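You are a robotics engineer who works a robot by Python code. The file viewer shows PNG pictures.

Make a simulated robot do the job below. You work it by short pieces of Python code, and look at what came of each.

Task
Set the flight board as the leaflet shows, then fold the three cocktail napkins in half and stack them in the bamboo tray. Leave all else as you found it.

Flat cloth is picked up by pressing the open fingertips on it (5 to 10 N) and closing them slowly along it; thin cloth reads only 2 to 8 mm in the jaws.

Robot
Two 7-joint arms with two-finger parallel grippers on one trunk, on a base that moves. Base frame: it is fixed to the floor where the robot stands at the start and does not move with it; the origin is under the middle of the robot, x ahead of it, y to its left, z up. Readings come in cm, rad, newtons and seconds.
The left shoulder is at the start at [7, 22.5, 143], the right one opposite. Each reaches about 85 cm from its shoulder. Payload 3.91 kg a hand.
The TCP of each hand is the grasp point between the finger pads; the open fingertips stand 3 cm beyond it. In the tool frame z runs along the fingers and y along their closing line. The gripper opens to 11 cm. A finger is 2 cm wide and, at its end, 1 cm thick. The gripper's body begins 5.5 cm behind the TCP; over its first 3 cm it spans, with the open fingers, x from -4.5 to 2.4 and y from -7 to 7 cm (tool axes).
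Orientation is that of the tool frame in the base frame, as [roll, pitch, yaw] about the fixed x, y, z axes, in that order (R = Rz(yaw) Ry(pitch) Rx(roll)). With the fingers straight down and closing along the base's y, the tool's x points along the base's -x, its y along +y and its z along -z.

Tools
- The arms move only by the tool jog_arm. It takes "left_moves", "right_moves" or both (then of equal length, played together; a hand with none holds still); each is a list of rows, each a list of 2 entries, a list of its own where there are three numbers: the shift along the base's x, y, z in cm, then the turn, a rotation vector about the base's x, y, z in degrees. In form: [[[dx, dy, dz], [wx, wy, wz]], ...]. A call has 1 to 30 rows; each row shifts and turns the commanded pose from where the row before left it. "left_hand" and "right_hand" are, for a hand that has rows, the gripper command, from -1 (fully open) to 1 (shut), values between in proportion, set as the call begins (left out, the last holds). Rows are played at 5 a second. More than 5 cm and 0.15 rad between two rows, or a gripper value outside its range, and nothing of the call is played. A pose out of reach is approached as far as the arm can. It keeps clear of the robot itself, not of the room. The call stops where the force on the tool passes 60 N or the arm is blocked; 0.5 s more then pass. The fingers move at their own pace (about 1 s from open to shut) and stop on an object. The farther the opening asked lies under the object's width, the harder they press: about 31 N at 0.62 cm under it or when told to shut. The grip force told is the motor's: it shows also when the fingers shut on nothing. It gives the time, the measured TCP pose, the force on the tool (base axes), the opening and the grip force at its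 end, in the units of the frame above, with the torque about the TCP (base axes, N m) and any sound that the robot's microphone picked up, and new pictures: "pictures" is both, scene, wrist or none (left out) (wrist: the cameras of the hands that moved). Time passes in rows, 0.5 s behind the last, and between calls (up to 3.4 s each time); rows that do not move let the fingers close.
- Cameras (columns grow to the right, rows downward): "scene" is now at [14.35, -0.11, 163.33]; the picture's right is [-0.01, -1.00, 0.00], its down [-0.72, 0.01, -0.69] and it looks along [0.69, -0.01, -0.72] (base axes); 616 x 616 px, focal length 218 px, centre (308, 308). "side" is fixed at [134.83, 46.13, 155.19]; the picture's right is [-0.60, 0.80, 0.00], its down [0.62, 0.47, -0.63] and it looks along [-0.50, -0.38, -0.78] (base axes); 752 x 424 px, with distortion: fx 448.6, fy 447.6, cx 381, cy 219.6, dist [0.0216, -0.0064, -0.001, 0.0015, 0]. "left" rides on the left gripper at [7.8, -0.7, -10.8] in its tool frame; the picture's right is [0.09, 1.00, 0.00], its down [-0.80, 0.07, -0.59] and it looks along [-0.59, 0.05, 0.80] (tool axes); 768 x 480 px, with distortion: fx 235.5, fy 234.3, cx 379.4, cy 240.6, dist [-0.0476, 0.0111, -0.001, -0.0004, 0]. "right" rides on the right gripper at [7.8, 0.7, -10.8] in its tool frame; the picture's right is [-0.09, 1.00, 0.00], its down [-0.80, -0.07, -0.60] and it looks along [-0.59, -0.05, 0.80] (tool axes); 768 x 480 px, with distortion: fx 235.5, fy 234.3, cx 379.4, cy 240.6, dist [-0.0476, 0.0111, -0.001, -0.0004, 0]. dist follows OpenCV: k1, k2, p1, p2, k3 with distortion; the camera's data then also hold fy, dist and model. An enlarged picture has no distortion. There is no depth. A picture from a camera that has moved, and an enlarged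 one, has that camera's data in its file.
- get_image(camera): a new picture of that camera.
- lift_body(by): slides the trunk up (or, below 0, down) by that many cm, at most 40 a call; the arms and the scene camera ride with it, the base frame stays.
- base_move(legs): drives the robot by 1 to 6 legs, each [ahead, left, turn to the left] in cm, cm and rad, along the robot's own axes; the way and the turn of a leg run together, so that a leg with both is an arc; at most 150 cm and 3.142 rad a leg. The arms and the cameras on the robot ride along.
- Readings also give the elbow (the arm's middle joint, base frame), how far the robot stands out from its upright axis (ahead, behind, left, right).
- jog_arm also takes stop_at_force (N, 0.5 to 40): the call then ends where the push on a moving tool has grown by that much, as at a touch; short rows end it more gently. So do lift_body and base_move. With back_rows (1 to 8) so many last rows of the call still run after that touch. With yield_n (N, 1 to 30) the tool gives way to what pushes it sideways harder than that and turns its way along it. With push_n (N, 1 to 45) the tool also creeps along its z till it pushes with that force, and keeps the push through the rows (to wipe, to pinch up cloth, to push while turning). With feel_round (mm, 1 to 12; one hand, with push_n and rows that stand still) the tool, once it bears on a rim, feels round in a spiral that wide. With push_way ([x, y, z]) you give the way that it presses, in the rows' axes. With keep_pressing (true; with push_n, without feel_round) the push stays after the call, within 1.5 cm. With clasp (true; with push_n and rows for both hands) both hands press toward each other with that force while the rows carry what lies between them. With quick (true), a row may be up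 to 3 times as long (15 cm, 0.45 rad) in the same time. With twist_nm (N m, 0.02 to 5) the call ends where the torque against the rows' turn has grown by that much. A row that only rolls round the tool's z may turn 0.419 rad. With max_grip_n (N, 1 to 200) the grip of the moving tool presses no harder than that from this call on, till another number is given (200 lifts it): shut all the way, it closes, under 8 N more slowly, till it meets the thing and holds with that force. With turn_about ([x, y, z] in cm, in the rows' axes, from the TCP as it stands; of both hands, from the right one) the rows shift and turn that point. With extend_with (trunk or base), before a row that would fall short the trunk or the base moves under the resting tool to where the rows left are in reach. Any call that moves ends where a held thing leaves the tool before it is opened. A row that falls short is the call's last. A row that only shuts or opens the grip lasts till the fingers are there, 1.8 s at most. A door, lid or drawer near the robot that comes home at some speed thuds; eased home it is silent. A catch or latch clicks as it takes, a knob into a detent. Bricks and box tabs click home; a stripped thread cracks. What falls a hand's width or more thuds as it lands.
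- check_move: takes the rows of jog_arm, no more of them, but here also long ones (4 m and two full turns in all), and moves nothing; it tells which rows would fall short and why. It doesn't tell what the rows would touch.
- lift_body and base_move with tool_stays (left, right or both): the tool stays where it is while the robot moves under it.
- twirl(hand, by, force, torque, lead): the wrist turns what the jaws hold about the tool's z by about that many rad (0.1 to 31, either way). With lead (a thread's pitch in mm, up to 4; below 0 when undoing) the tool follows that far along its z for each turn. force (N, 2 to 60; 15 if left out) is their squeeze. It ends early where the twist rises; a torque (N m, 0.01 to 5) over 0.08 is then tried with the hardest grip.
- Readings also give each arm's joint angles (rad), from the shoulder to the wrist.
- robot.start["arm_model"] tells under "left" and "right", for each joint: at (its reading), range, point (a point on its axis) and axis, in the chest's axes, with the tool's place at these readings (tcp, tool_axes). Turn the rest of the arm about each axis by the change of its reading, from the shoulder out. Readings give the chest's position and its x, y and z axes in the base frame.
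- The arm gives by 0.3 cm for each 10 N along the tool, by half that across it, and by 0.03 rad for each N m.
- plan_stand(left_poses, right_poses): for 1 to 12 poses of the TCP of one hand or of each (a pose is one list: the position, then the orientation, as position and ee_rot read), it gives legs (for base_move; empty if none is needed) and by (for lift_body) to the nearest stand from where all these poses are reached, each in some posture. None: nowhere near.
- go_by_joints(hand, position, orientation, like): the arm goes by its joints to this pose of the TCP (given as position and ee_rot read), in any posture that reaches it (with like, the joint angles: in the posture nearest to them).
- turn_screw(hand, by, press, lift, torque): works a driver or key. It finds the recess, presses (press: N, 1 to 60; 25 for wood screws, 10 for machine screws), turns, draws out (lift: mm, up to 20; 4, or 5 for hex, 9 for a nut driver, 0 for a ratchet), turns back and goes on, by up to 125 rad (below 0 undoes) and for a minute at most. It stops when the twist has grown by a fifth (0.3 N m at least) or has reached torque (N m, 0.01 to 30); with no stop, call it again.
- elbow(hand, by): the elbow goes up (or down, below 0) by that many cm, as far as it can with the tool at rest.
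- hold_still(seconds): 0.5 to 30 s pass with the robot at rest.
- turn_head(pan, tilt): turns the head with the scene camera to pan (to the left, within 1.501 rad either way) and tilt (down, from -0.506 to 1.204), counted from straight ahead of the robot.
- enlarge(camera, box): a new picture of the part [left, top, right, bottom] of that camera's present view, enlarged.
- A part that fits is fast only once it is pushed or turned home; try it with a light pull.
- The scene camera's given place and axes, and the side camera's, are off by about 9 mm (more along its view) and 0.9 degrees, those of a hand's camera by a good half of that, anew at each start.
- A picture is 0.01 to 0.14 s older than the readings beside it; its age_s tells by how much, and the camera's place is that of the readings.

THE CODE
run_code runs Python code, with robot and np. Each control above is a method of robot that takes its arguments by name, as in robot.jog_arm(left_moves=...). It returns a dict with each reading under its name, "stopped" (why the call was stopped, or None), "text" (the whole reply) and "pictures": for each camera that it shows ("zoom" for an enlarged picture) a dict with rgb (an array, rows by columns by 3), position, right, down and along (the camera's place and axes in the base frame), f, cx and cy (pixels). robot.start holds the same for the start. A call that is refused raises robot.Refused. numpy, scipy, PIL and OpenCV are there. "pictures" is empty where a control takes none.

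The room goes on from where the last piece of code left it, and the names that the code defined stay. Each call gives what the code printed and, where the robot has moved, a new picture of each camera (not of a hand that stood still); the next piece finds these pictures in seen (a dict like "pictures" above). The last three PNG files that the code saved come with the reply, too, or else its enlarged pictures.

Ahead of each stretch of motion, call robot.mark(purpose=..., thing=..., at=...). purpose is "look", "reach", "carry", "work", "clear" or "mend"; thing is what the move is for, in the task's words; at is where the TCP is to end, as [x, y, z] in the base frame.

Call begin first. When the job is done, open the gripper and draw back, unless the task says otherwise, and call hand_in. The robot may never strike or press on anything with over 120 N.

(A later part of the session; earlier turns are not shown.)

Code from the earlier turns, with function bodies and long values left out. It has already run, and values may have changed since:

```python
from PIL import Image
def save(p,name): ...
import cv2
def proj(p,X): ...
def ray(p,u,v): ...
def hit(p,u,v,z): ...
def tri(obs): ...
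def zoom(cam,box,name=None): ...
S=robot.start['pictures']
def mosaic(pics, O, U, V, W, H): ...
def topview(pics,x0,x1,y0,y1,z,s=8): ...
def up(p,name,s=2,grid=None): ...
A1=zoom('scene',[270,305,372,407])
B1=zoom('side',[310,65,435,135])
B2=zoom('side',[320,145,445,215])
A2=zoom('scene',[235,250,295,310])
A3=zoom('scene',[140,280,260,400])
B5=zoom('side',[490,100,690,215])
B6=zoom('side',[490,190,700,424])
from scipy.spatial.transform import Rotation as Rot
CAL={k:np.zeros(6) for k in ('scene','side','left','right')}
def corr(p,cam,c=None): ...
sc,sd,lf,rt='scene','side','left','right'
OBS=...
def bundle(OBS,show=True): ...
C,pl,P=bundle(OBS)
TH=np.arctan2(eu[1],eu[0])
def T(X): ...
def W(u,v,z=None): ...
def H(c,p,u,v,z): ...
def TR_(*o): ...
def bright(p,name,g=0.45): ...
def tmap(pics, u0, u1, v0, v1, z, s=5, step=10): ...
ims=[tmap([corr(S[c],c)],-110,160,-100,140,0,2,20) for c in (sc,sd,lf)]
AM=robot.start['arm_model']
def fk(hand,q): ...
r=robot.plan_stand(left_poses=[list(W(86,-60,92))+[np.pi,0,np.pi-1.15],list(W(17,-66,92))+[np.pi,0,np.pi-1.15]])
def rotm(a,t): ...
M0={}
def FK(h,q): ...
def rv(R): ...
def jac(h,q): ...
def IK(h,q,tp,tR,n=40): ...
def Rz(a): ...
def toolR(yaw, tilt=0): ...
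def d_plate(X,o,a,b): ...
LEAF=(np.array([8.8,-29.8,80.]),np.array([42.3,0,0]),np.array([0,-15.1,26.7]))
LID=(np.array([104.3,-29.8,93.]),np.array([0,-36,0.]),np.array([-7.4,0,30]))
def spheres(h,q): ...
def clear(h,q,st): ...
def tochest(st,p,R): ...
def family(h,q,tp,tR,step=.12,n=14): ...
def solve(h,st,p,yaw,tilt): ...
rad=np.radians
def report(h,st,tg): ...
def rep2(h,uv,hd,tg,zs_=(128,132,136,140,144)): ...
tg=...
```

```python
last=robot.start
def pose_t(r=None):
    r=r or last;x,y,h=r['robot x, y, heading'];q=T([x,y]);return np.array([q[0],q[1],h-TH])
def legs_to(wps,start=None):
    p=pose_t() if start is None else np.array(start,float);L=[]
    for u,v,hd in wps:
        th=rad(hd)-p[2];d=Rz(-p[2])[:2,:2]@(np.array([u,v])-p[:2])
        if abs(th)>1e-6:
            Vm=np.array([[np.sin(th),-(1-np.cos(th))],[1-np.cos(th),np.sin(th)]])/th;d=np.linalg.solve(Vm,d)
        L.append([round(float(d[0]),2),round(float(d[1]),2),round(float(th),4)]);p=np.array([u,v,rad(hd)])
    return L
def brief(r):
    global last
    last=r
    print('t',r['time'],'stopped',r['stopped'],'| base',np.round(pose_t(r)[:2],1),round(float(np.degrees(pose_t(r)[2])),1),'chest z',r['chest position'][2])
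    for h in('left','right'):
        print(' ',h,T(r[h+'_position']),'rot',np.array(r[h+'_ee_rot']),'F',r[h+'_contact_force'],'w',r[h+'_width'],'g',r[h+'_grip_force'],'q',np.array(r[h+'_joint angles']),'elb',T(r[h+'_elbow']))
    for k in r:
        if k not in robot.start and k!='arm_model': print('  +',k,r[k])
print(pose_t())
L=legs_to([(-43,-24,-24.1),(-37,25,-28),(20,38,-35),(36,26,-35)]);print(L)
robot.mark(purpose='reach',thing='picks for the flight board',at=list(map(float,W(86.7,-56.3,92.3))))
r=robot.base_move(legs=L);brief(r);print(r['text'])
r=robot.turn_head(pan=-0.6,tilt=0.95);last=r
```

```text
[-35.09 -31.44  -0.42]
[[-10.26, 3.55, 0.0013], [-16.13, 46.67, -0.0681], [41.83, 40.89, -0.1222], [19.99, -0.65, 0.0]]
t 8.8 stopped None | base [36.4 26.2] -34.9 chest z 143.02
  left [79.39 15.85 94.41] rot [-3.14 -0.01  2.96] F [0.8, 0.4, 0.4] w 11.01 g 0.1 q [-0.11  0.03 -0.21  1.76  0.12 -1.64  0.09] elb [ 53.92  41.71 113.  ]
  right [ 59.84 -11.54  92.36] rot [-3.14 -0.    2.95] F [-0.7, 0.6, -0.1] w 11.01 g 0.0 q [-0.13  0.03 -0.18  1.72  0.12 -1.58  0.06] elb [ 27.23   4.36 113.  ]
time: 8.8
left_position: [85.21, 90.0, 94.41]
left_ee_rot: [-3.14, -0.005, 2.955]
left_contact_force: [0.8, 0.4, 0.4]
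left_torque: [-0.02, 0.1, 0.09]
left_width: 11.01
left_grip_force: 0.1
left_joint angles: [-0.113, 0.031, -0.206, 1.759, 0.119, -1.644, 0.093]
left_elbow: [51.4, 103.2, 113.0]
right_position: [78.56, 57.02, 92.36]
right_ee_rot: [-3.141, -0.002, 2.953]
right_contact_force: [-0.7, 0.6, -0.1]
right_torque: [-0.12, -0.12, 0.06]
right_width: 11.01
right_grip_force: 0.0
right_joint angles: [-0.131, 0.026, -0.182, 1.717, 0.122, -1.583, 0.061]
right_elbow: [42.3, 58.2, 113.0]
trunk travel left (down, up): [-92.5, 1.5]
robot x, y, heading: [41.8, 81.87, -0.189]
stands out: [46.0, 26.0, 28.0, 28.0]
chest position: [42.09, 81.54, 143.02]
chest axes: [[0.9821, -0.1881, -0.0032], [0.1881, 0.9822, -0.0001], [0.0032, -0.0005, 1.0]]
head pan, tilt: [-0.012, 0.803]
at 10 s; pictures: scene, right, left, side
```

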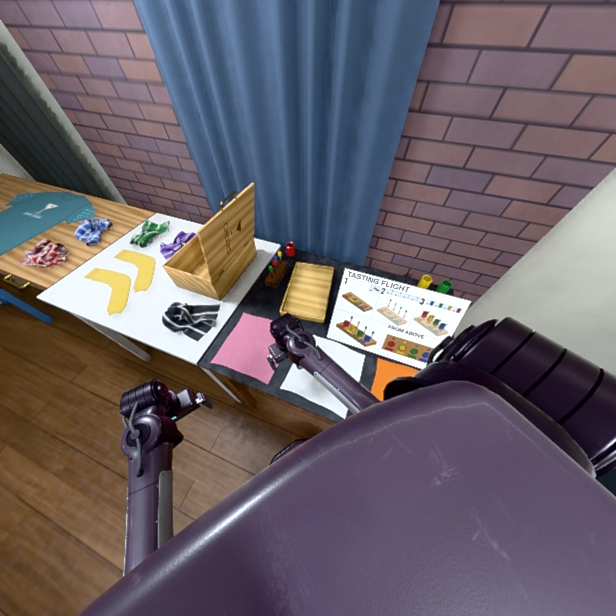

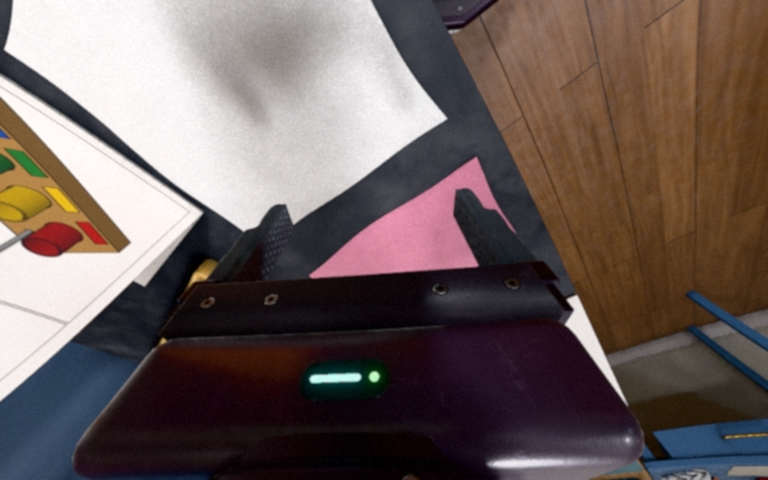

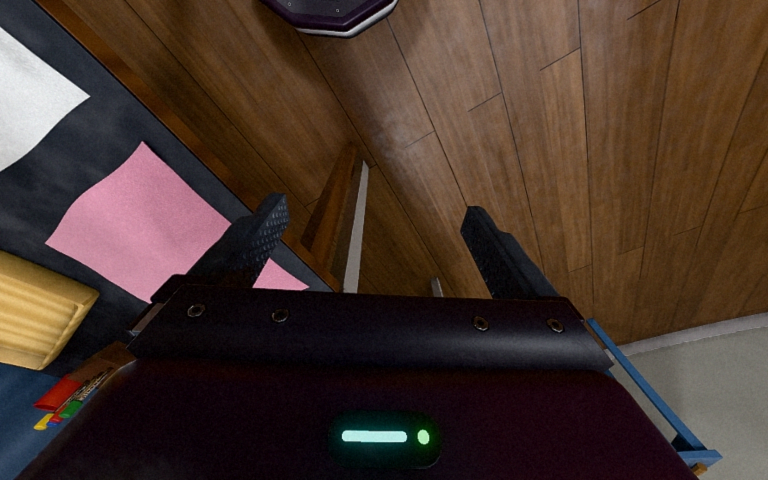

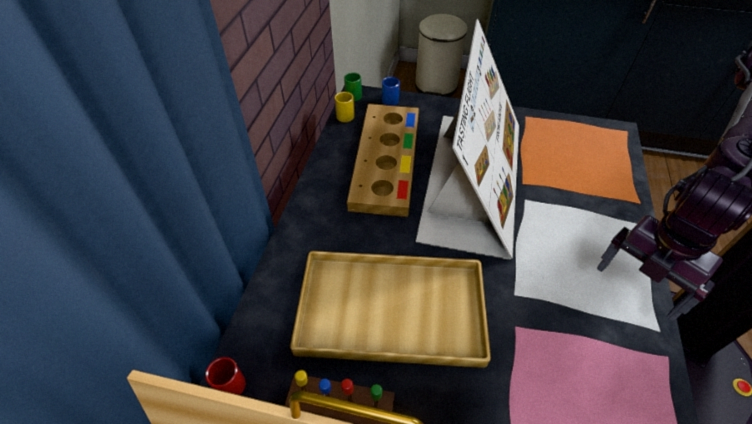

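```python
def overlay(p,cam,pts,name,s=1):
    im=p['rgb'].copy();q=corr(p,cam)
    if s!=1: im=cv2.resize(im,None,fx=s,fy=s,interpolation=cv2.INTER_CUBIC)
    for X in pts:
        if (X-q['position'])@q['along']<=0: continue
        u,v=proj(q,X)[0]*s
        if abs(u)<5000 and abs(v)<5000: cv2.drawMarker(im,(int(round(u)),int(round(v))),(0,255,0),cv2.MARKER_CROSS,9,1)
    Image.fromarray(im).save(name)
A6=zoom('scene',[200,220,420,440]); overlay(A6,sc,P.values(),'z1.png',2)
B9=zoom('side',[560,140,752,424]); bright(B9,'z2.png',0.5)
L4=zoom('left',[20,0,420,300]); overlay(L4,lf,P.values(),'z3.png',1.5)
```

```text
at 10 s; pictures: z1.png, z2.png, z3.png
```

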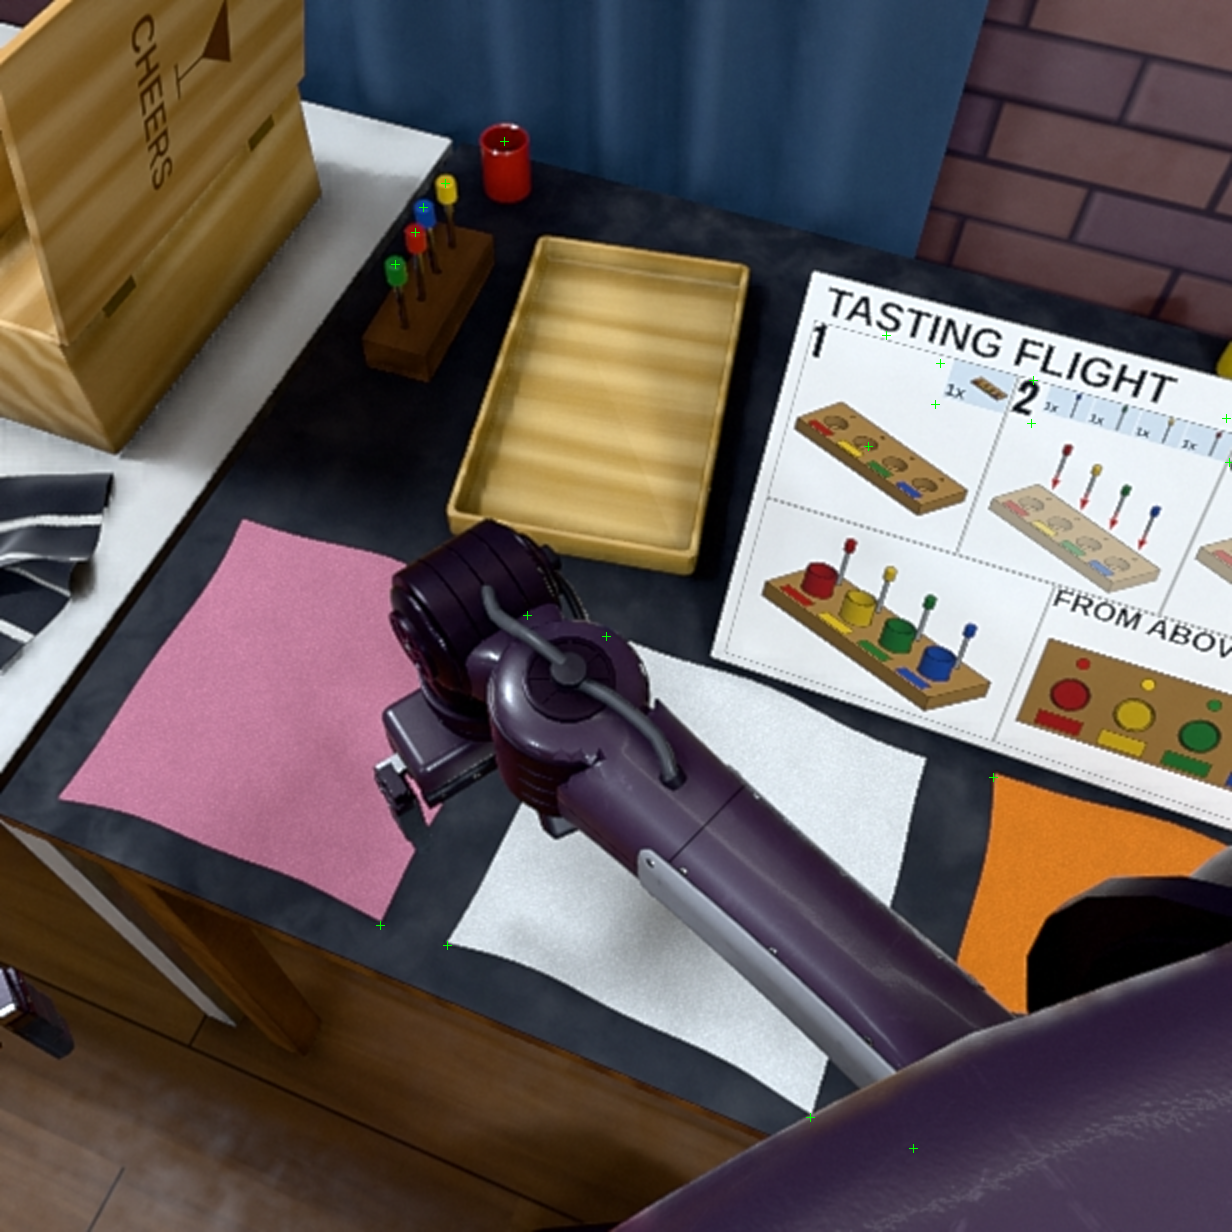

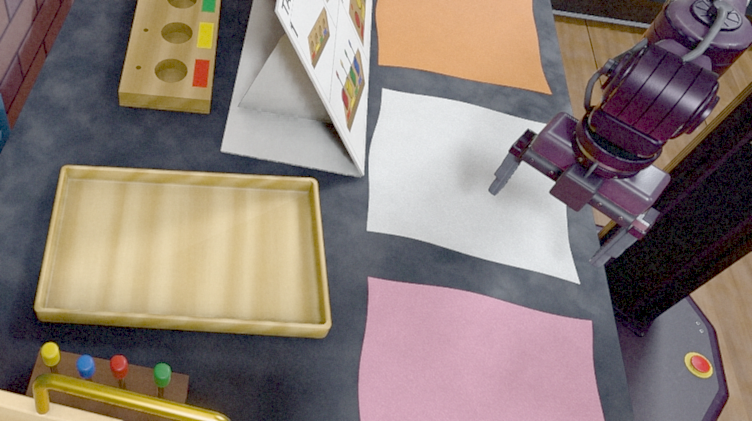

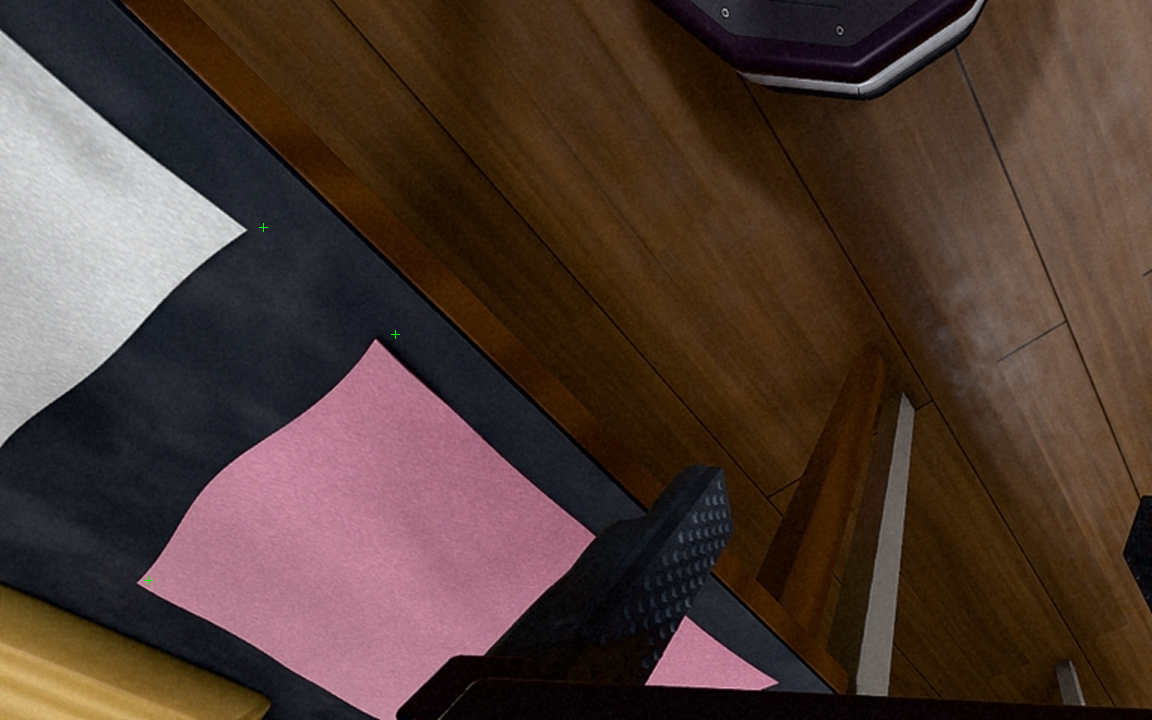

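```python
def inrobot(X,r=None):
    r=r or last;return np.array(r['chest axes'])@(np.array(X)-[r['robot x, y, heading'][0],r['robot x, y, heading'][1],0])
for uv in [(643,337),(688,296),(617,320),(699,365)]: print(uv,inrobot(H(sd,B9,*uv,25.5)))
print('far leg',T(H(sc,A6,304/2,1054/2,0)),T(H(sc,A6,320/2,1022/2,0)),T(H(lf,L4,878/1.5,348/1.5,0)))
print('lid/leaflet',T(H(sc,A6,813/2,271/2,106.7)),T(H(sc,A6,712/2,654/2,80.5)))
R3=zoom('right',[180,80,560,318]); up(R3,'z1.png',1.5)
R4=zoom('right',[240,160,368,240]);R5=zoom('right',[420,160,548,240]);L5=zoom('left',[230,170,358,250]);L6=zoom('left',[420,180,548,260])
Image.fromarray(np.vstack([np.hstack([R4['rgb'],R5['rgb']]),np.hstack([L5['rgb'],L6['rgb']])])).save('z2.png')
B10=zoom('side',[585,235,710,335]); bright(B10,'z3.png',0.7)
```

```text
(643, 337) [-6.44  9.08 25.48]
(688, 296) [-22.07  11.56  25.44]
(617, 320) [-6.03  4.03 25.48]
(699, 365) [-8.98 18.77 25.48]
far leg [88.03 -2.3  -0.  ] [87.99 -6.29  0.  ] [88.02 -1.92  0.  ]
lid/leaflet [ 51.17 -44.97 106.7 ] [ 50.98 -29.9   80.5 ]
at 10 s; pictures: z1.png, z2.png, z3.png
```

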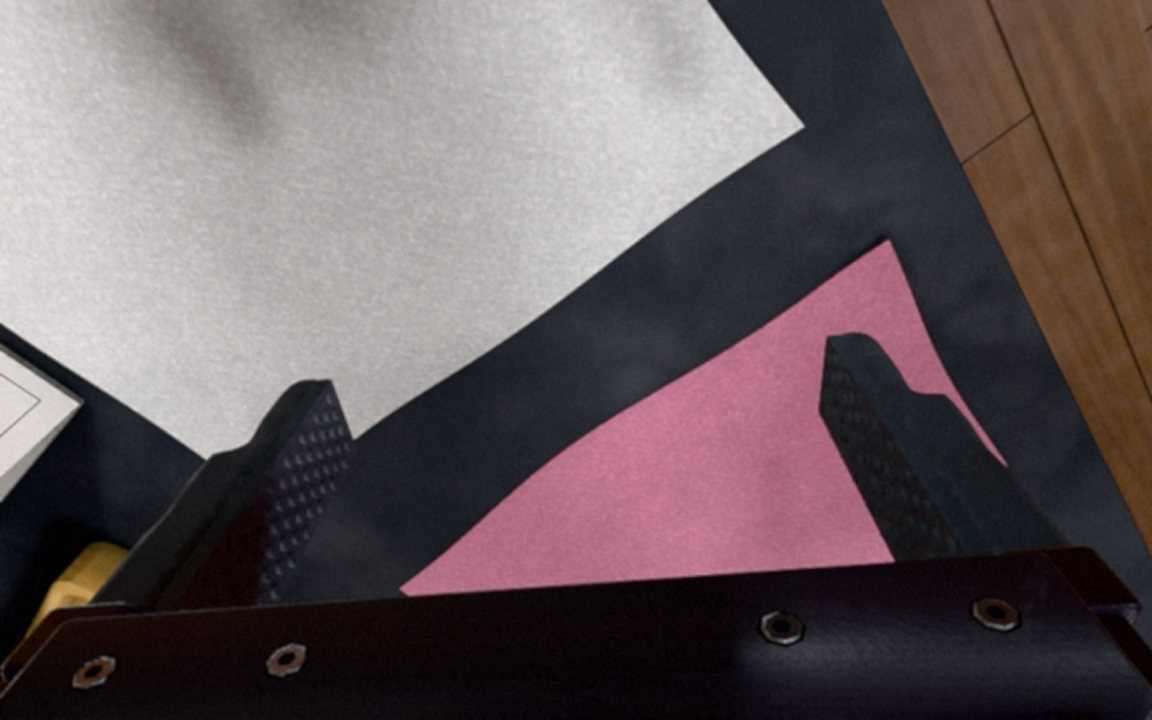

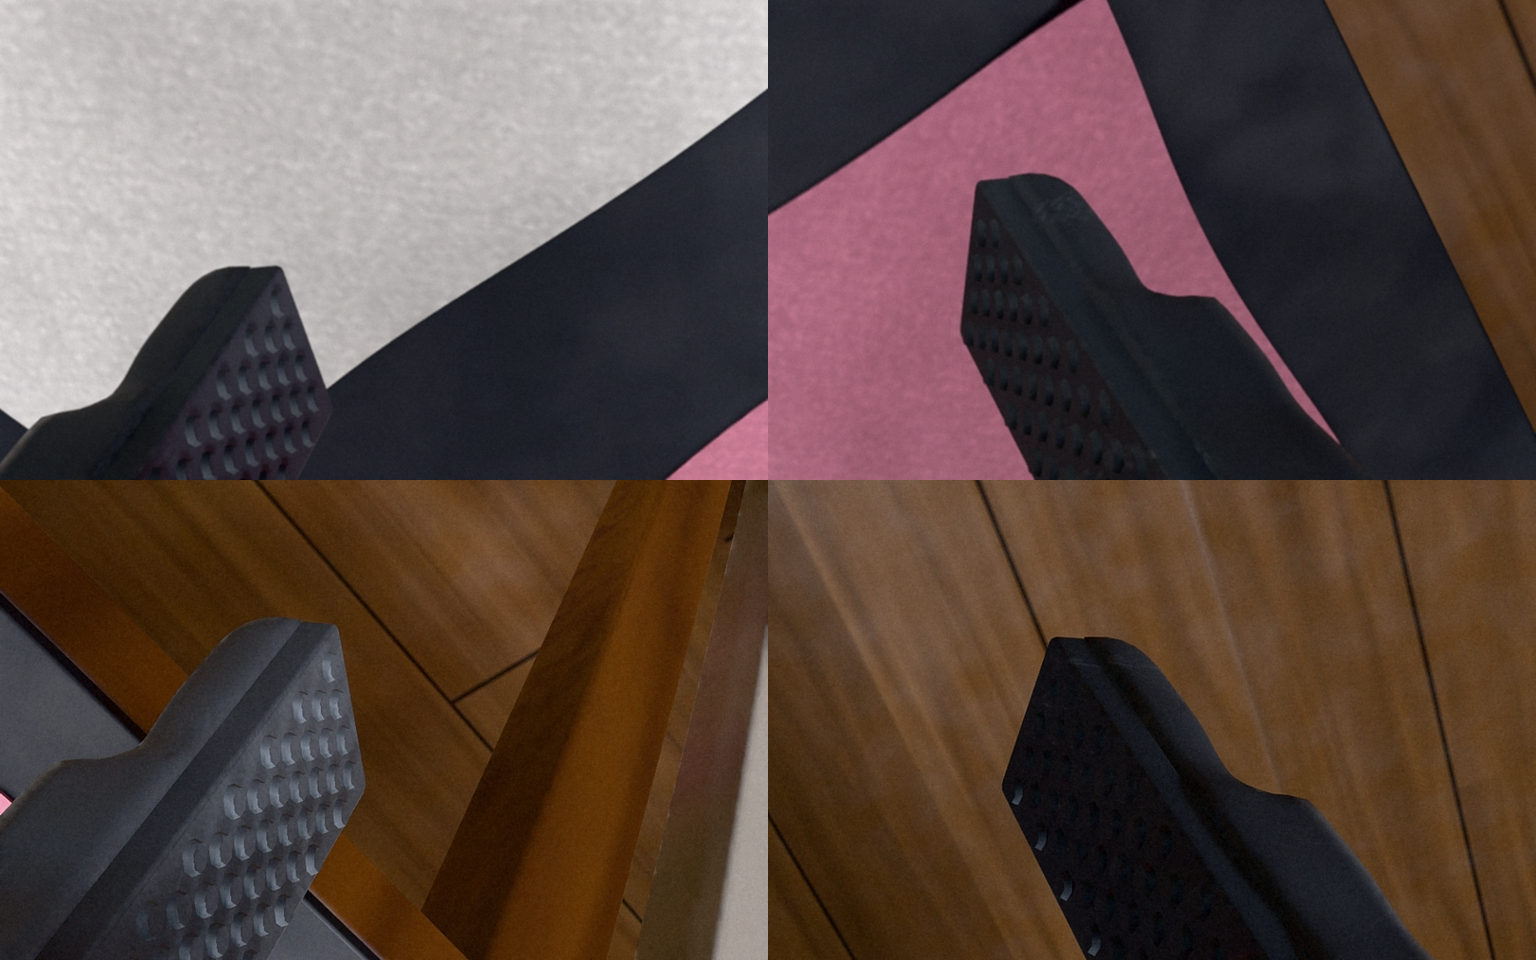

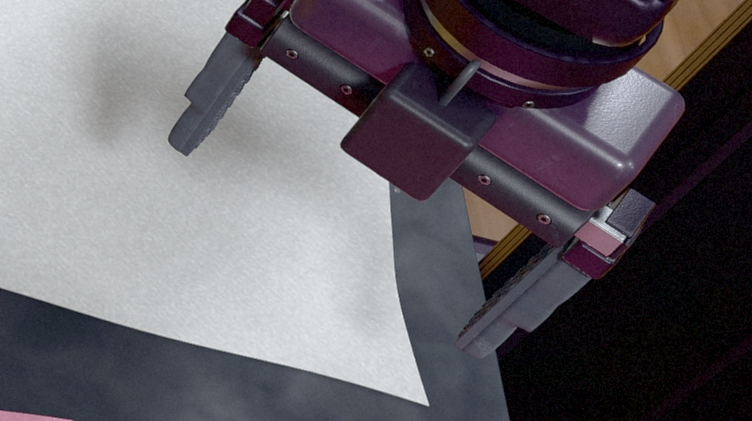

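```python
def toolpose(h,r=None):
    r=r or last;return np.array(r[h+'_position'],float),Rot.from_euler('xyz',r[h+'_ee_rot']).as_matrix()
def tp_(h,v,r=None):
    t,R=toolpose(h,r);return t+R@np.array(v,float)
def add(n,*o,t=None):
    if n in OBS: OBS[n][1].extend(o)
    else: OBS[n]=(t,list(o))
for i,(h,p,u,v,x) in enumerate([(rt,R4,280,265,(1,-5.5,3)),(rt,R4,332,410,(-1,-5.5,3)),(rt,R5,211,181,(1,5.5,3)),(rt,R5,193,335,(-1,5.5,3)),
    (lf,L5,337,144,(1,-5.5,3)),(lf,L5,367,310,(-1,-5.5,3)),(lf,L6,285,157,(1,5.5,3)),(lf,L6,234,309,(-1,5.5,3))]):
    OBS['tip%d'%i]=(tp_(h,x),[(h,p,u,v)])
OBS['tipS1']=(tp_(rt,(-1,-5.5,3)),[(sd,B10,187,156)]);OBS['tipS2']=(tp_(rt,(-1,5.5,3)),[(sd,B10,463,352)])
for k in('ft_r1','ft_r2','ft_l2'): OBS.pop(k,None)
add('wh_ff',(rt,R3,805.5/1.5,126.5/1.5),(lf,L4,247/1.5,230/1.5),(sc,A6,448/2,944/2))
add('pi_nf',(rt,R3,889/1.5,240/1.5),(lf,L4,376/1.5,339/1.5),(sc,A6,382/2,922/2))
add('pi_nb',(rt,R3,400/1.5,589/1.5),(lf,L4,137/1.5,583/1.5))
add('or_fb',(sc,A6,995/2,773/2));add('wh_nf',(sc,A6,812/2,1114/2));add('cup_r',(sc,A6,505/2,140/2))
add('pi_ff',(sc,A6,59/2,797/2),(lf,L4,779/1.5,683/1.5),(sc,A3,122,103.5),t='T')
add('pi_fb',(sc,A6,243/2,519.5/2),(sc,A3,367,39),t='T')
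add('wh_nb',(sc,A6,926/2,758/2),(sd,B6,305,17),(sd,B5,143,363.5),t='T')
add('lf_tl',(sc,A6,813/2,271/2),(sc,A3,554.5,25))
C,pl,P=bundle(OBS)
```

```text
scene [ 0.28  0.38 -0.2 ] [-0.13 -0.87  0.91]
side [ 0.41  0.68 -0.01] [-0.09  0.33  1.51]
left [-0.04 -0.3   0.88] [ 0.24 -0.32  1.08]
right [0.16 0.25 0.14] [0.49 0.15 0.11]
{'T': np.float64(79.87336777727398), 'B': np.float64(82.80413941591637), 'C': np.float64(85.95372962426958)}
hole_r [82.54  2.28 82.81] [[-0.1, 0.1], [-0.0, 0.0]]
hole_y [75.66 -1.73 82.82] [[0.3, 0.2], [0.1, 0.2]]
hole_b [61.83 -9.79 82.79] [[-0.3, 0.0], [-0.1, -0.2]]
sock_r [80.12  6.43 82.8 ] [[-0.1, -0.1], [-0.0, -0.1]]
sock_y [73.22  2.41 82.8 ] [[0.3, -0.3], [0.2, -0.0]]
sock_b [59.4  -5.64 82.79] [[-0.0, -0.2], [0.0, -0.1]]
bd_far_back [87.89  2.96 82.79] [[-0.6, 0.1], [-0.2, -0.2]]
bd_far_front [81.35 14.16 82.81] [[0.0, 0.2], [-0.0, 0.1]]
bd_near_back [ 58.59 -14.09  82.81] [[0.2, -0.4], [0.0, -0.1], [0.1, -0.3]]
bd_near_front [52.   -2.86 82.81] [[1.2, -0.3], [0.6, 0.3]]
cup_y [ 63.47 -17.96  85.97] [[-0.0, 1.1], [-0.3, 0.7]]
cup_b [ 50.96 -12.54  85.94] [[0.2, 1.1], [0.3, -0.0], [-0.2, 1.3]]
cup_g [ 55.28 -21.77  85.94] [[0.3, -0.2], [-0.2, 0.6]]
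cup_r [128.25  11.63  85.97] [[0.6, 0.7], [0.1, 0.3], [0.1, -0.6]]
pk_y [122.46  23.5   91.28] [[-0.3, 0.1], [-0.1, -0.0]]
pk_b [121.34  26.93  91.31] [[0.5, -0.2], [0.2, 0.1]]
pk_r [119.5   29.42  91.29] [[0.5, -0.2], [0.2, 0.1]]
pk_g [117.65  33.14  91.32] [[-0.3, 0.1], [-0.1, -0.0]]
or_nb [34.79 19.4  79.87] [[-0.1, -0.1], [-0.4, -0.1], [0.1, -0.1]]
or_nf [24.81 42.57 79.88] [[-0.1, 0.1], [-0.2, 0.2]]
or_ff [47.63 52.7  79.88] [[-0.0, 0.3], [0.2, -0.0], [-0.2, 0.2]]
or_fb [57.61 29.5  79.88] [[0.1, 0.0], [-0.3, 0.1], [-0.1, 0.5]]
wh_nf [53.07 55.74 79.87] [[0.1, 0.5], [-0.3, 0.2], [0.3, 0.3], [-0.2, -0.5]]
wh_ff [76.39 64.65 79.86] [[-0.1, 0.1], [0.2, 0.3], [0.1, -0.3], [-0.2, 0.2], [0.1, -1.3]]
wh_fb [85.17 40.95 79.86] [[-0.3, -0.3], [-0.2, -0.4]]
pi_nf [80.5  66.91 80.05] [[0.4, 0.4], [-0.4, 0.5], [-0.2, -0.6], [0.4, -0.2], [-0.6, -0.8]]
pi_nb [90.88 43.98 79.89] [[-0.0, -0.5], [0.1, 0.2], [-0.7, -0.6], [0.4, 0.0]]
tb_nf [19.97 43.24 79.84] [[-0.0, -0.2], [0.2, -0.7]]
tb_nb [ 51.39 -27.87  79.83] [[-0.3, -0.0], [0.5, 0.3]]
lf_base [47.71  2.18 79.95] [[1.1, 0.2], [0.4, 1.3], [0.5, -0.9]]
lf_tr [ 46.04   5.99 106.28] [[-0.4, 0.1], [-0.5, -0.1]]
lf_br [39.85 19.73 80.39] [[-2.0, 0.2], [-0.4, 0.0], [-1.1, -0.1]]
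lid_tb [135.19  22.89 119.4 ] [[-0.3, 0.2], [-0.1, -0.1]]
tip0 0 [[-0.1, -2.5]]
tip1 0 [[2.5, 2.6]]
tip2 0 [[-0.7, -0.3]]
tip3 0 [[-0.6, 5.2]]
tip4 0 [[1.0, -1.7]]
tip5 0 [[1.8, 2.2]]
tip6 0 [[-0.1, -4.5]]
tip7 0 [[-1.9, 1.4]]
tipS1 0 [[4.0, 0.7]]
tipS2 0 [[-8.5, -11.3]]
pi_ff [103.14  77.47  79.87] [[-0.5, 0.2], [-0.4, -0.2], [0.1, -0.2]]
pi_fb [113.56  54.45  79.87] [[-0.0, -0.1], [-0.0, 0.1]]
wh_nb [61.77 32.05 79.88] [[0.0, 0.4], [-0.8, 0.2], [0.2, -0.0]]
lf_tl [ 84.44  23.04 106.07] [[0.1, 0.4], [0.1, -0.2]]
at 10 s; pictures: none, as the robot has not moved
```

```python
CAL.update({k:v.copy() for k,v in C.items()}); ZT=pl['T'];ZB=pl['B']
P['hole_g']=(P['hole_y']+P['hole_b'])/2;P['sock_g']=(P['sock_y']+P['sock_b'])/2
for n in P: print(n,T(P[n]),end='; ')
print()
LEAF=(np.array([9.2,-29.9,80.]),np.array([42.2,0,0]),np.array([0,-15.0,26.4]))
tg=[('pk_y',(86.2,-60,92.2),-70,0),('pk_b',(86.6,-56.4,92.2),-70,0),('pk_r',(86,-53.4,92.2),-70,0),('pk_g',(85.8,-49.3,92.2),-70,0),('hole_r',(41.1,-63.1,92.2),-105,0),('hole_y',(33.2,-64,92.2),-110,0),('hole_g',(25.2,-64.8,92.2),-115,0),('hole_b',(17.3,-65.7,92.2),-120,0)]
for uv,hd in [((38,5),-135),((39,5.5),-140),((40,7),-146)]:
    print('left',uv,hd);rep2('left',uv,hd,tg,(134,136,138,140,142,144))
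tg2=[('cup_r',(86.7,-73.3,87),-85,0),('sock_r',(40.6,-58.3,87.6),-83.7,0)]
for uv,hd in [((58,5),-135),((59,2.5),-120),((59,1),-110)]:
    print('left',uv,hd);rep2('left',uv,hd,tg2,(124,128,132,138,141,144))
A7=zoom('scene',[260,238,300,292]);up(A7,'z1.png',1.5)
B11=zoom('side',[130,150,330,400]);bright(B11,'z2.png',0.5)
A8=zoom('scene',[240,150,420,330]);bright(A8,'z3.png',0.6)
```

```text
hole_r [ 41.1  -63.13  82.81]; hole_y [ 33.18 -63.97  82.82]; hole_b [ 17.27 -65.68  82.79]; sock_r [ 40.59 -58.35  82.8 ]; sock_y [ 32.65 -59.2   82.8 ]; sock_b [ 16.75 -60.9   82.79]; bd_far_back [ 46.26 -64.69  82.79]; bd_far_front [ 44.88 -51.79  82.81]; bd_near_back [ 12.55 -68.27  82.81]; bd_near_front [ 11.13 -55.33  82.81]; cup_y [ 15.43 -73.8   85.97]; cup_b [  6.23 -63.75  85.94]; cup_g [  6.4  -73.94  85.94]; cup_r [ 86.64 -73.27  85.97]; pk_y [ 86.21 -60.07  91.28]; pk_b [ 86.59 -56.48  91.31]; pk_r [ 85.92 -53.46  91.29]; pk_g [ 85.76 -49.31  91.32]; or_nb [  4.52 -27.99  79.87]; or_nf [ 4.88 -2.76 79.88]; or_ff [29.84 -2.84 79.88]; or_fb [ 29.48 -28.09  79.88]; wh_nf [36.05 -2.29 79.87]; wh_ff [60.97 -3.69 79.86]; wh_fb [ 59.31 -28.9   79.86]; pi_nf [65.66 -3.3  80.05]; pi_nb [ 65.76 -28.47  79.89]; tb_nf [ 0.74 -0.17 79.84]; tb_nb [  0.35 -77.91  79.83]; lf_base [  9.27 -48.98  79.95]; lf_tr [  9.3  -44.82 106.28]; lf_br [  9.27 -29.76  80.39]; lid_tb [ 97.58 -65.83 119.4 ]; pi_ff [90.63 -2.92 79.87]; pi_fb [ 90.73 -28.19  79.87]; wh_nb [ 34.31 -27.47  79.88]; lf_tl [ 51.32 -44.96 106.07]; hole_g [ 25.22 -64.83  82.81]; sock_g [ 24.7  -60.05  82.79]; 
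left (38, 5) -135
pk_y      z134: q4 0.81 clr  7.5  z136: q4 0.74 clr  7.5  z138: q4 0.66 clr  7.5  z140: q4 0.55 clr  7.5  z142: q4 0.39 clr  7.5  z144:   --   0.3     
pk_b      z134: q4 0.99 clr  7.1  z136: q4 0.94 clr  7.1  z138: q4 0.87 clr  7.1  z140: q4 0.79 clr  7.1  z142: q4 0.70 clr  7.1  z144: q4 0.58 clr  7.1
pk_r      z134: q4 1.15 clr  7.7  z136: q4 1.10 clr  7.7  z138: q4 1.04 clr  7.7  z140: q4 0.98 clr  7.7  z142: q4 0.91 clr  7.7  z144: q4 0.82 clr  7.7
pk_g      z134: q4 1.31 clr  7.9  z136: q4 1.26 clr  7.9  z138: q4 1.21 clr  7.9  z140: q4 1.15 clr  7.9  z142: q4 1.09 clr  7.9  z144: q4 1.02 clr  7.9
hole_r    z134: q4 1.39 clr -1.8  z136: q4 1.35 clr -0.8  z138: q4 1.29 clr  0.2  z140: q4 1.24 clr  1.3  z142: q4 1.18 clr  2.4  z144: q4 1.11 clr  3.4
hole_y    z134: q4 1.26 clr -0.9  z136: q4 1.21 clr  0.0  z138: q4 1.15 clr  1.1  z140: q4 1.09 clr  2.1  z142: q4 1.02 clr  3.2  z144: q4 0.95 clr  4.4
hole_g    z134: q4 1.04 clr  0.2  z136: q4 0.98 clr  1.4  z138: q4 0.92 clr  2.7  z140: q4 0.85 clr  4.0  z142: q4 0.76 clr  5.3  z144: q4 0.65 clr  6.7
hole_b    z134: q4 0.67 clr  3.5  z136: q4 0.58 clr  5.0  z138: q4 0.46 clr  6.8  z140: q4 0.23 clr  9.4  z142:   --   0.7       z144:   --   1.5     
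left (39, 5.5) -140
pk_y      z134: q4 0.79 clr  7.5  z136: q4 0.72 clr  7.5  z138: q4 0.63 clr  7.5  z140: q4 0.51 clr  7.5  z142: q4 0.34 clr  7.5  z144:   --   0.4     
pk_b      z134: q4 0.97 clr  7.1  z136: q4 0.91 clr  7.1  z138: q4 0.85 clr  7.1  z140: q4 0.77 clr  7.1  z142: q4 0.67 clr  7.1  z144: q4 0.55 clr  7.1
pk_r      z134: q4 1.13 clr  7.7  z136: q4 1.08 clr  7.7  z138: q4 1.02 clr  7.7  z140: q4 0.96 clr  7.7  z142: q4 0.88 clr  7.7  z144: q4 0.80 clr  7.7
pk_g      z134: q4 1.29 clr  7.9  z136: q4 1.24 clr  7.9  z138: q4 1.19 clr  7.9  z140: q4 1.13 clr  7.9  z142: q4 1.07 clr  7.9  z144: q4 1.00 clr  7.9
hole_r    z134: q4 1.42 clr -1.9  z136: q4 1.37 clr -0.9  z138: q4 1.32 clr  0.1  z140: q4 1.26 clr  1.2  z142: q4 1.20 clr  2.2  z144: q4 1.14 clr  3.3
hole_y    z134: q4 1.29 clr -1.1  z136: q4 1.24 clr -0.2  z138: q4 1.19 clr  0.9  z140: q4 1.13 clr  1.9  z142: q4 1.06 clr  3.0  z144: q4 0.98 clr  4.2
hole_g    z134: q4 1.08 clr -0.2  z136: q4 1.03 clr  1.0  z138: q4 0.97 clr  2.3  z140: q4 0.90 clr  3.6  z142: q4 0.82 clr  4.9  z144: q4 0.72 clr  6.2
hole_b    z134: q4 0.75 clr  2.8  z136: q4 0.67 clr  4.2  z138: q4 0.57 clr  5.8  z140: q4 0.43 clr  7.7  z142: q4 0.12 clr 10.1  z144:   --   1.0     
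left (40, 7) -146
pk_y      z134: q4 0.66 clr  7.5  z136: q4 0.57 clr  7.5  z138: q4 0.45 clr  7.5  z140: q4 0.23 clr  7.5  z142:   --   0.6       z144:   --   1.5     
pk_b      z134: q4 0.87 clr  7.1  z136: q4 0.80 clr  7.1  z138: q4 0.73 clr  7.1  z140: q4 0.64 clr  7.1  z142: q4 0.51 clr  7.1  z144: q4 0.32 clr  7.1
pk_r      z134: q4 1.04 clr  7.7  z136: q4 0.99 clr  7.7  z138: q4 0.93 clr  7.7  z140: q4 0.86 clr  7.7  z142: q4 0.78 clr  7.7  z144: q4 0.68 clr  7.7
pk_g      z134: q4 1.21 clr  7.9  z136: q4 1.16 clr  7.9  z138: q4 1.11 clr  7.9  z140: q4 1.05 clr  7.9  z142: q4 0.98 clr  7.9  z144: q4 0.90 clr  7.9
hole_r    z134: q4 1.39 clr -1.8  z136: q4 1.35 clr -0.8  z138: q4 1.30 clr  0.2  z140: q4 1.24 clr  1.3  z142: q4 1.18 clr  2.3  z144: q4 1.11 clr  3.4
hole_y    z134: q4 1.27 clr -1.1  z136: q4 1.23 clr -0.1  z138: q4 1.17 clr  0.9  z140: q4 1.11 clr  2.0  z142: q4 1.05 clr  3.1  z144: q4 0.97 clr  4.3
hole_g    z134: q4 1.08 clr -0.1  z136: q4 1.03 clr  1.1  z138: q4 0.97 clr  2.3  z140: q4 0.89 clr  3.6  z142: q4 0.81 clr  4.9  z144: q4 0.71 clr  6.2
hole_b    z134: q4 0.76 clr  2.7  z136: q4 0.68 clr  4.0  z138: q4 0.59 clr  5.6  z140: q4 0.46 clr  7.4  z142: q4 0.16 clr 10.2  z144:   --   0.9     
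left (58, 5) -135
cup_r     z124: q4 0.75 clr  0.5  z128: q4 0.61 clr  0.5  z132: q4 0.36 clr  0.6  z138:   --   3.0       z141:   --   4.6       z144:   --   6.2     
sock_r    z124: q4 1.33 clr -3.7  z128: q4 1.25 clr -3.3  z132: q4 1.15 clr -3.6  z138: q4 0.95 clr -1.3  z141: q4 0.82 clr -0.0  z144: q4 0.65 clr  1.5
left (59, 2.5) -120
cup_r     z124: q4 0.78 clr  0.7  z128: q4 0.65 clr  0.7  z132: q4 0.43 clr  0.7  z138:   --   2.0       z141:   --   3.7       z144:   --   5.2     
sock_r    z124: q4 1.08 clr -3.7  z128: q4 0.99 clr -3.7  z132: q4 0.87 clr -2.7  z138: q4 0.59 clr  0.5  z141: q4 0.34 clr  2.5  z144:   --   0.9     
left (59, 1) -110
cup_r     z124: q4 0.68 clr  0.7  z128: q4 0.51 clr  0.7  z132:   --   0.1       z138:   --   2.8       z141:   --   4.0       z144:   --   5.3     
sock_r    z124: q4 0.88 clr -3.3  z128: q4 0.76 clr -3.1  z132: q4 0.60 clr -1.0  z138:   --   0.5       z141:   --   1.9       z144:   --   3.0
at 10 s; pictures: z1.png, z2.png, z3.png
```

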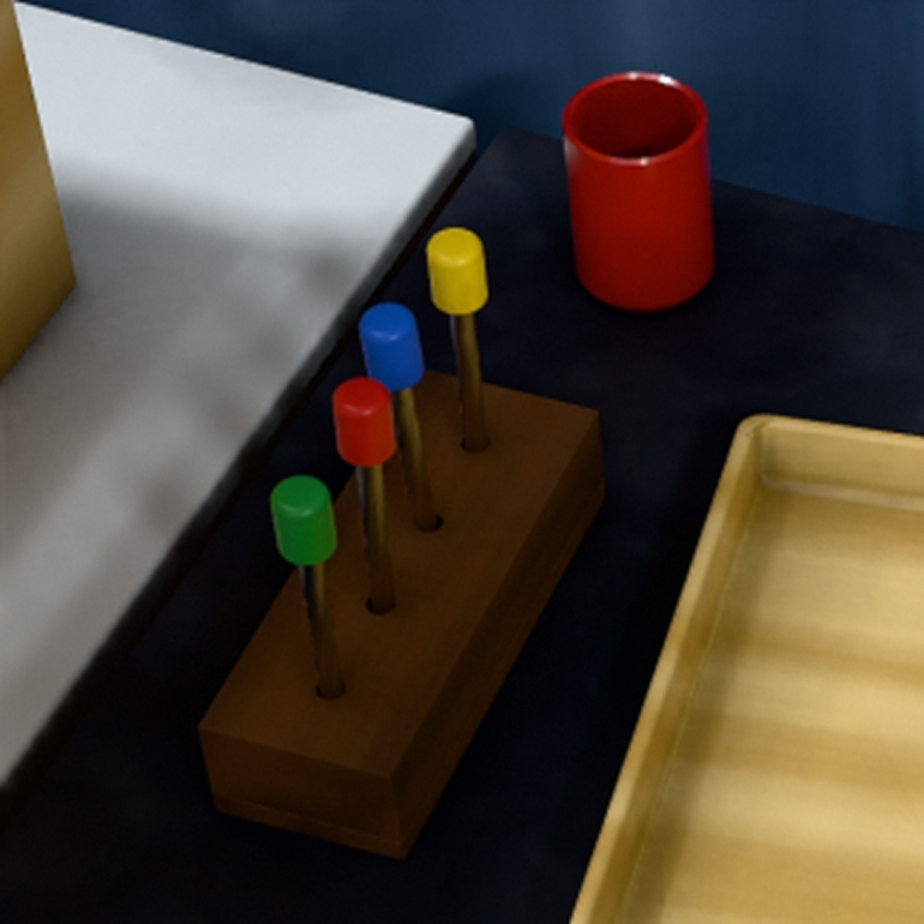

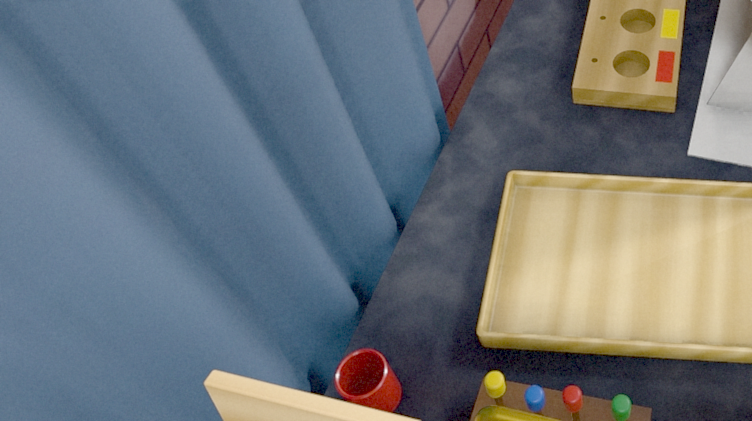

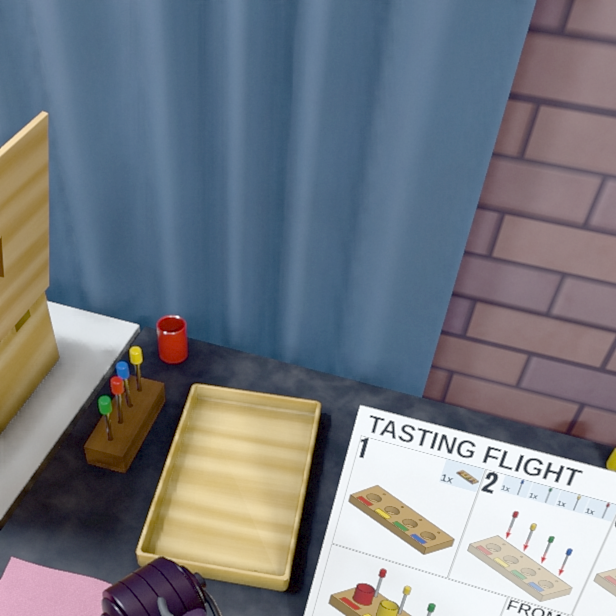

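```python
HH={}
for c,a,b in [('g',(330,689),(137,287)),('r',(380,605),(198,270)),('b',(428,522),(258,252.5)),('y',(474,444),(317,236))]:
    X,e=TR_((sc,A7,a[0]/1.5,a[1]/1.5),(sc,A2,*b));HH[c]=X
    d=T(P['pk_'+c])-T(X);print(c,T(X),e,'lean u,v deg',np.degrees(d[:2]/d[2]))
q=corr(A7,sc);dist=(P['pk_g']-q['position'])@q['along'];print('px/cm',q['f']*1.5/dist,'head',58/(q['f']*1.5/dist),'shaft',23/(q['f']*1.5/dist))
q=corr(B2,sd);dist=(P['hole_r']-q['position'])@q['along'];print('hole',22.5/(q['f']/dist),'socket',134/(q['f']/dist))
q=corr(B1,sd);dist=(P['cup_b']-q['position'])@q['along'];print('cup',106/(q['f']/dist))
# curtain edge
def vplane(c,p,u,v):
    q=corr(p,c);d=ray(q,u,v);return q['position'][:2],d[:2]
a,da=vplane(sc,A8,422,395);b,db=vplane(sd,B11,449,130);c_,dc=vplane(sc,A1,360,90)
s=np.linalg.solve(np.c_[da,-dc],c_-a);print('curtain edge',T(a+da*s[0]))
s=np.linalg.solve(np.c_[da,-db],b-a);print('curtain edge',T(a+da*s[0]))
robot.mark(purpose='reach',thing='blue pick',at=list(map(float,W(86.3,-56.6,92.3))))
L=legs_to([(39,19.5,-138)]);print(L)
r=robot.base_move(legs=L);brief(r)
r=robot.turn_head(pan=0.9,tilt=0.85);last=r
```

```text
g [ 86.12 -49.49  83.36] [0.02, 0.02] lean u,v deg [-2.59  1.3 ]
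r [ 86.27 -53.09  83.32] [0.03, 0.03] lean u,v deg [-2.52 -2.66]
b [ 86.43 -56.72  83.33] [0.03, 0.03] lean u,v deg [1.15 1.72]
y [ 86.6  -60.34  83.28] [0.04, 0.04] lean u,v deg [-2.79  1.93]
px/cm 37.03252645456324 head 1.5661907396775274 shaft 0.6210756381479849
hole 0.8167184820222643 socket 4.864012292932596
cup 4.5852239542574535
curtain edge [ 46.31 -83.2 ]
curtain edge [ 46.32 -83.64]
[[7.82, 2.48, -1.7986]]
t 14.7 stopped None | base [39.  19.2] -138.2 chest z 143.02
  left [ 18.96 -20.47  94.41] rot [-3.14 -0.01  1.15] F [0.1, -0.4, -0.2] w 11.01 g 0.0 q [-0.11  0.03 -0.21  1.76  0.12 -1.64  0.09] elb [ 49.95  -1.66 113.  ]
  right [-3.24  4.79 92.34] rot [ 3.14 -0.    1.15] F [0.3, 0.7, 0.1] w 11.01 g 0.0 q [-0.13  0.02 -0.18  1.72  0.12 -1.58  0.06] elb [ 19.74  32.91 113.  ]
at 17 s; pictures: scene, right, left, side
```

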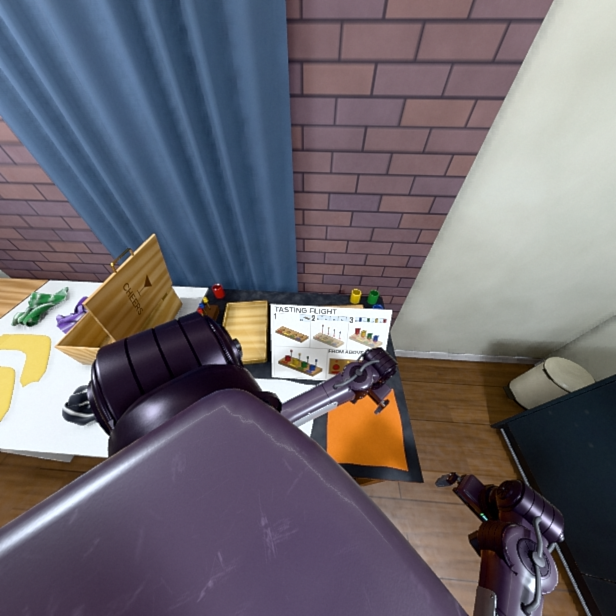

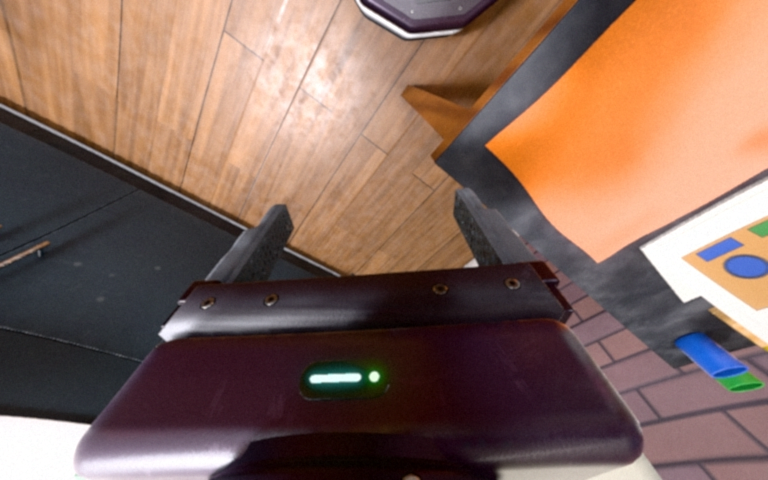

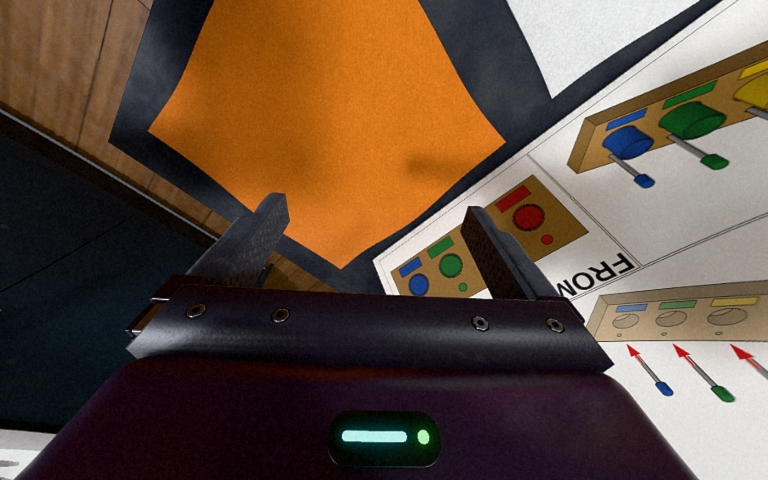

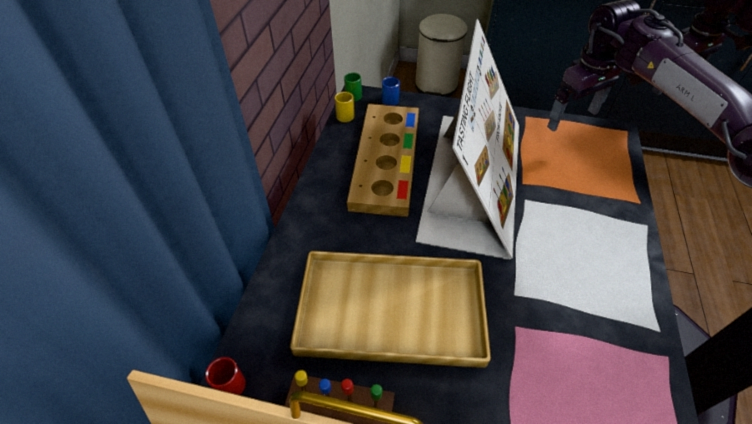

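```python
def world_spheres(h,r=None):
    r=r or last;Sx=spheres(h,np.array(r[h+'_joint angles']));A=np.array(r['chest axes']).T
    return np.c_[Sx[:,:3]@A.T+r['chest position'],Sx[:,3]]
B12=zoom('side',[530,0,752,190]);im=(255*(B12['rgb']/255.)**.55).astype(np.uint8);im=cv2.resize(im,None,fx=2,fy=2,interpolation=cv2.INTER_CUBIC);q=corr(B12,sd)
for s in world_spheres(lf):
    u,v=proj(q,s[:3])[0]*2;rr=s[3]*q['f']*2/((s[:3]-q['position'])@q['along']);cv2.circle(im,(int(u),int(v)),int(rr),(0,255,0),1)
Image.fromarray(im).save('z1.png')
B13=zoom('side',[627,290,752,424]);bright(B13,'z2.png',0.45)
t,R,p,a=FK(lf,np.array(last['left_joint angles']));print(t@np.array(last['chest axes'])+last['chest position'],last['left_position'])
```

```text
[45.12 32.4  94.58] [45.02, 32.2, 94.41]
at 17 s; pictures: z1.png, z2.png
```

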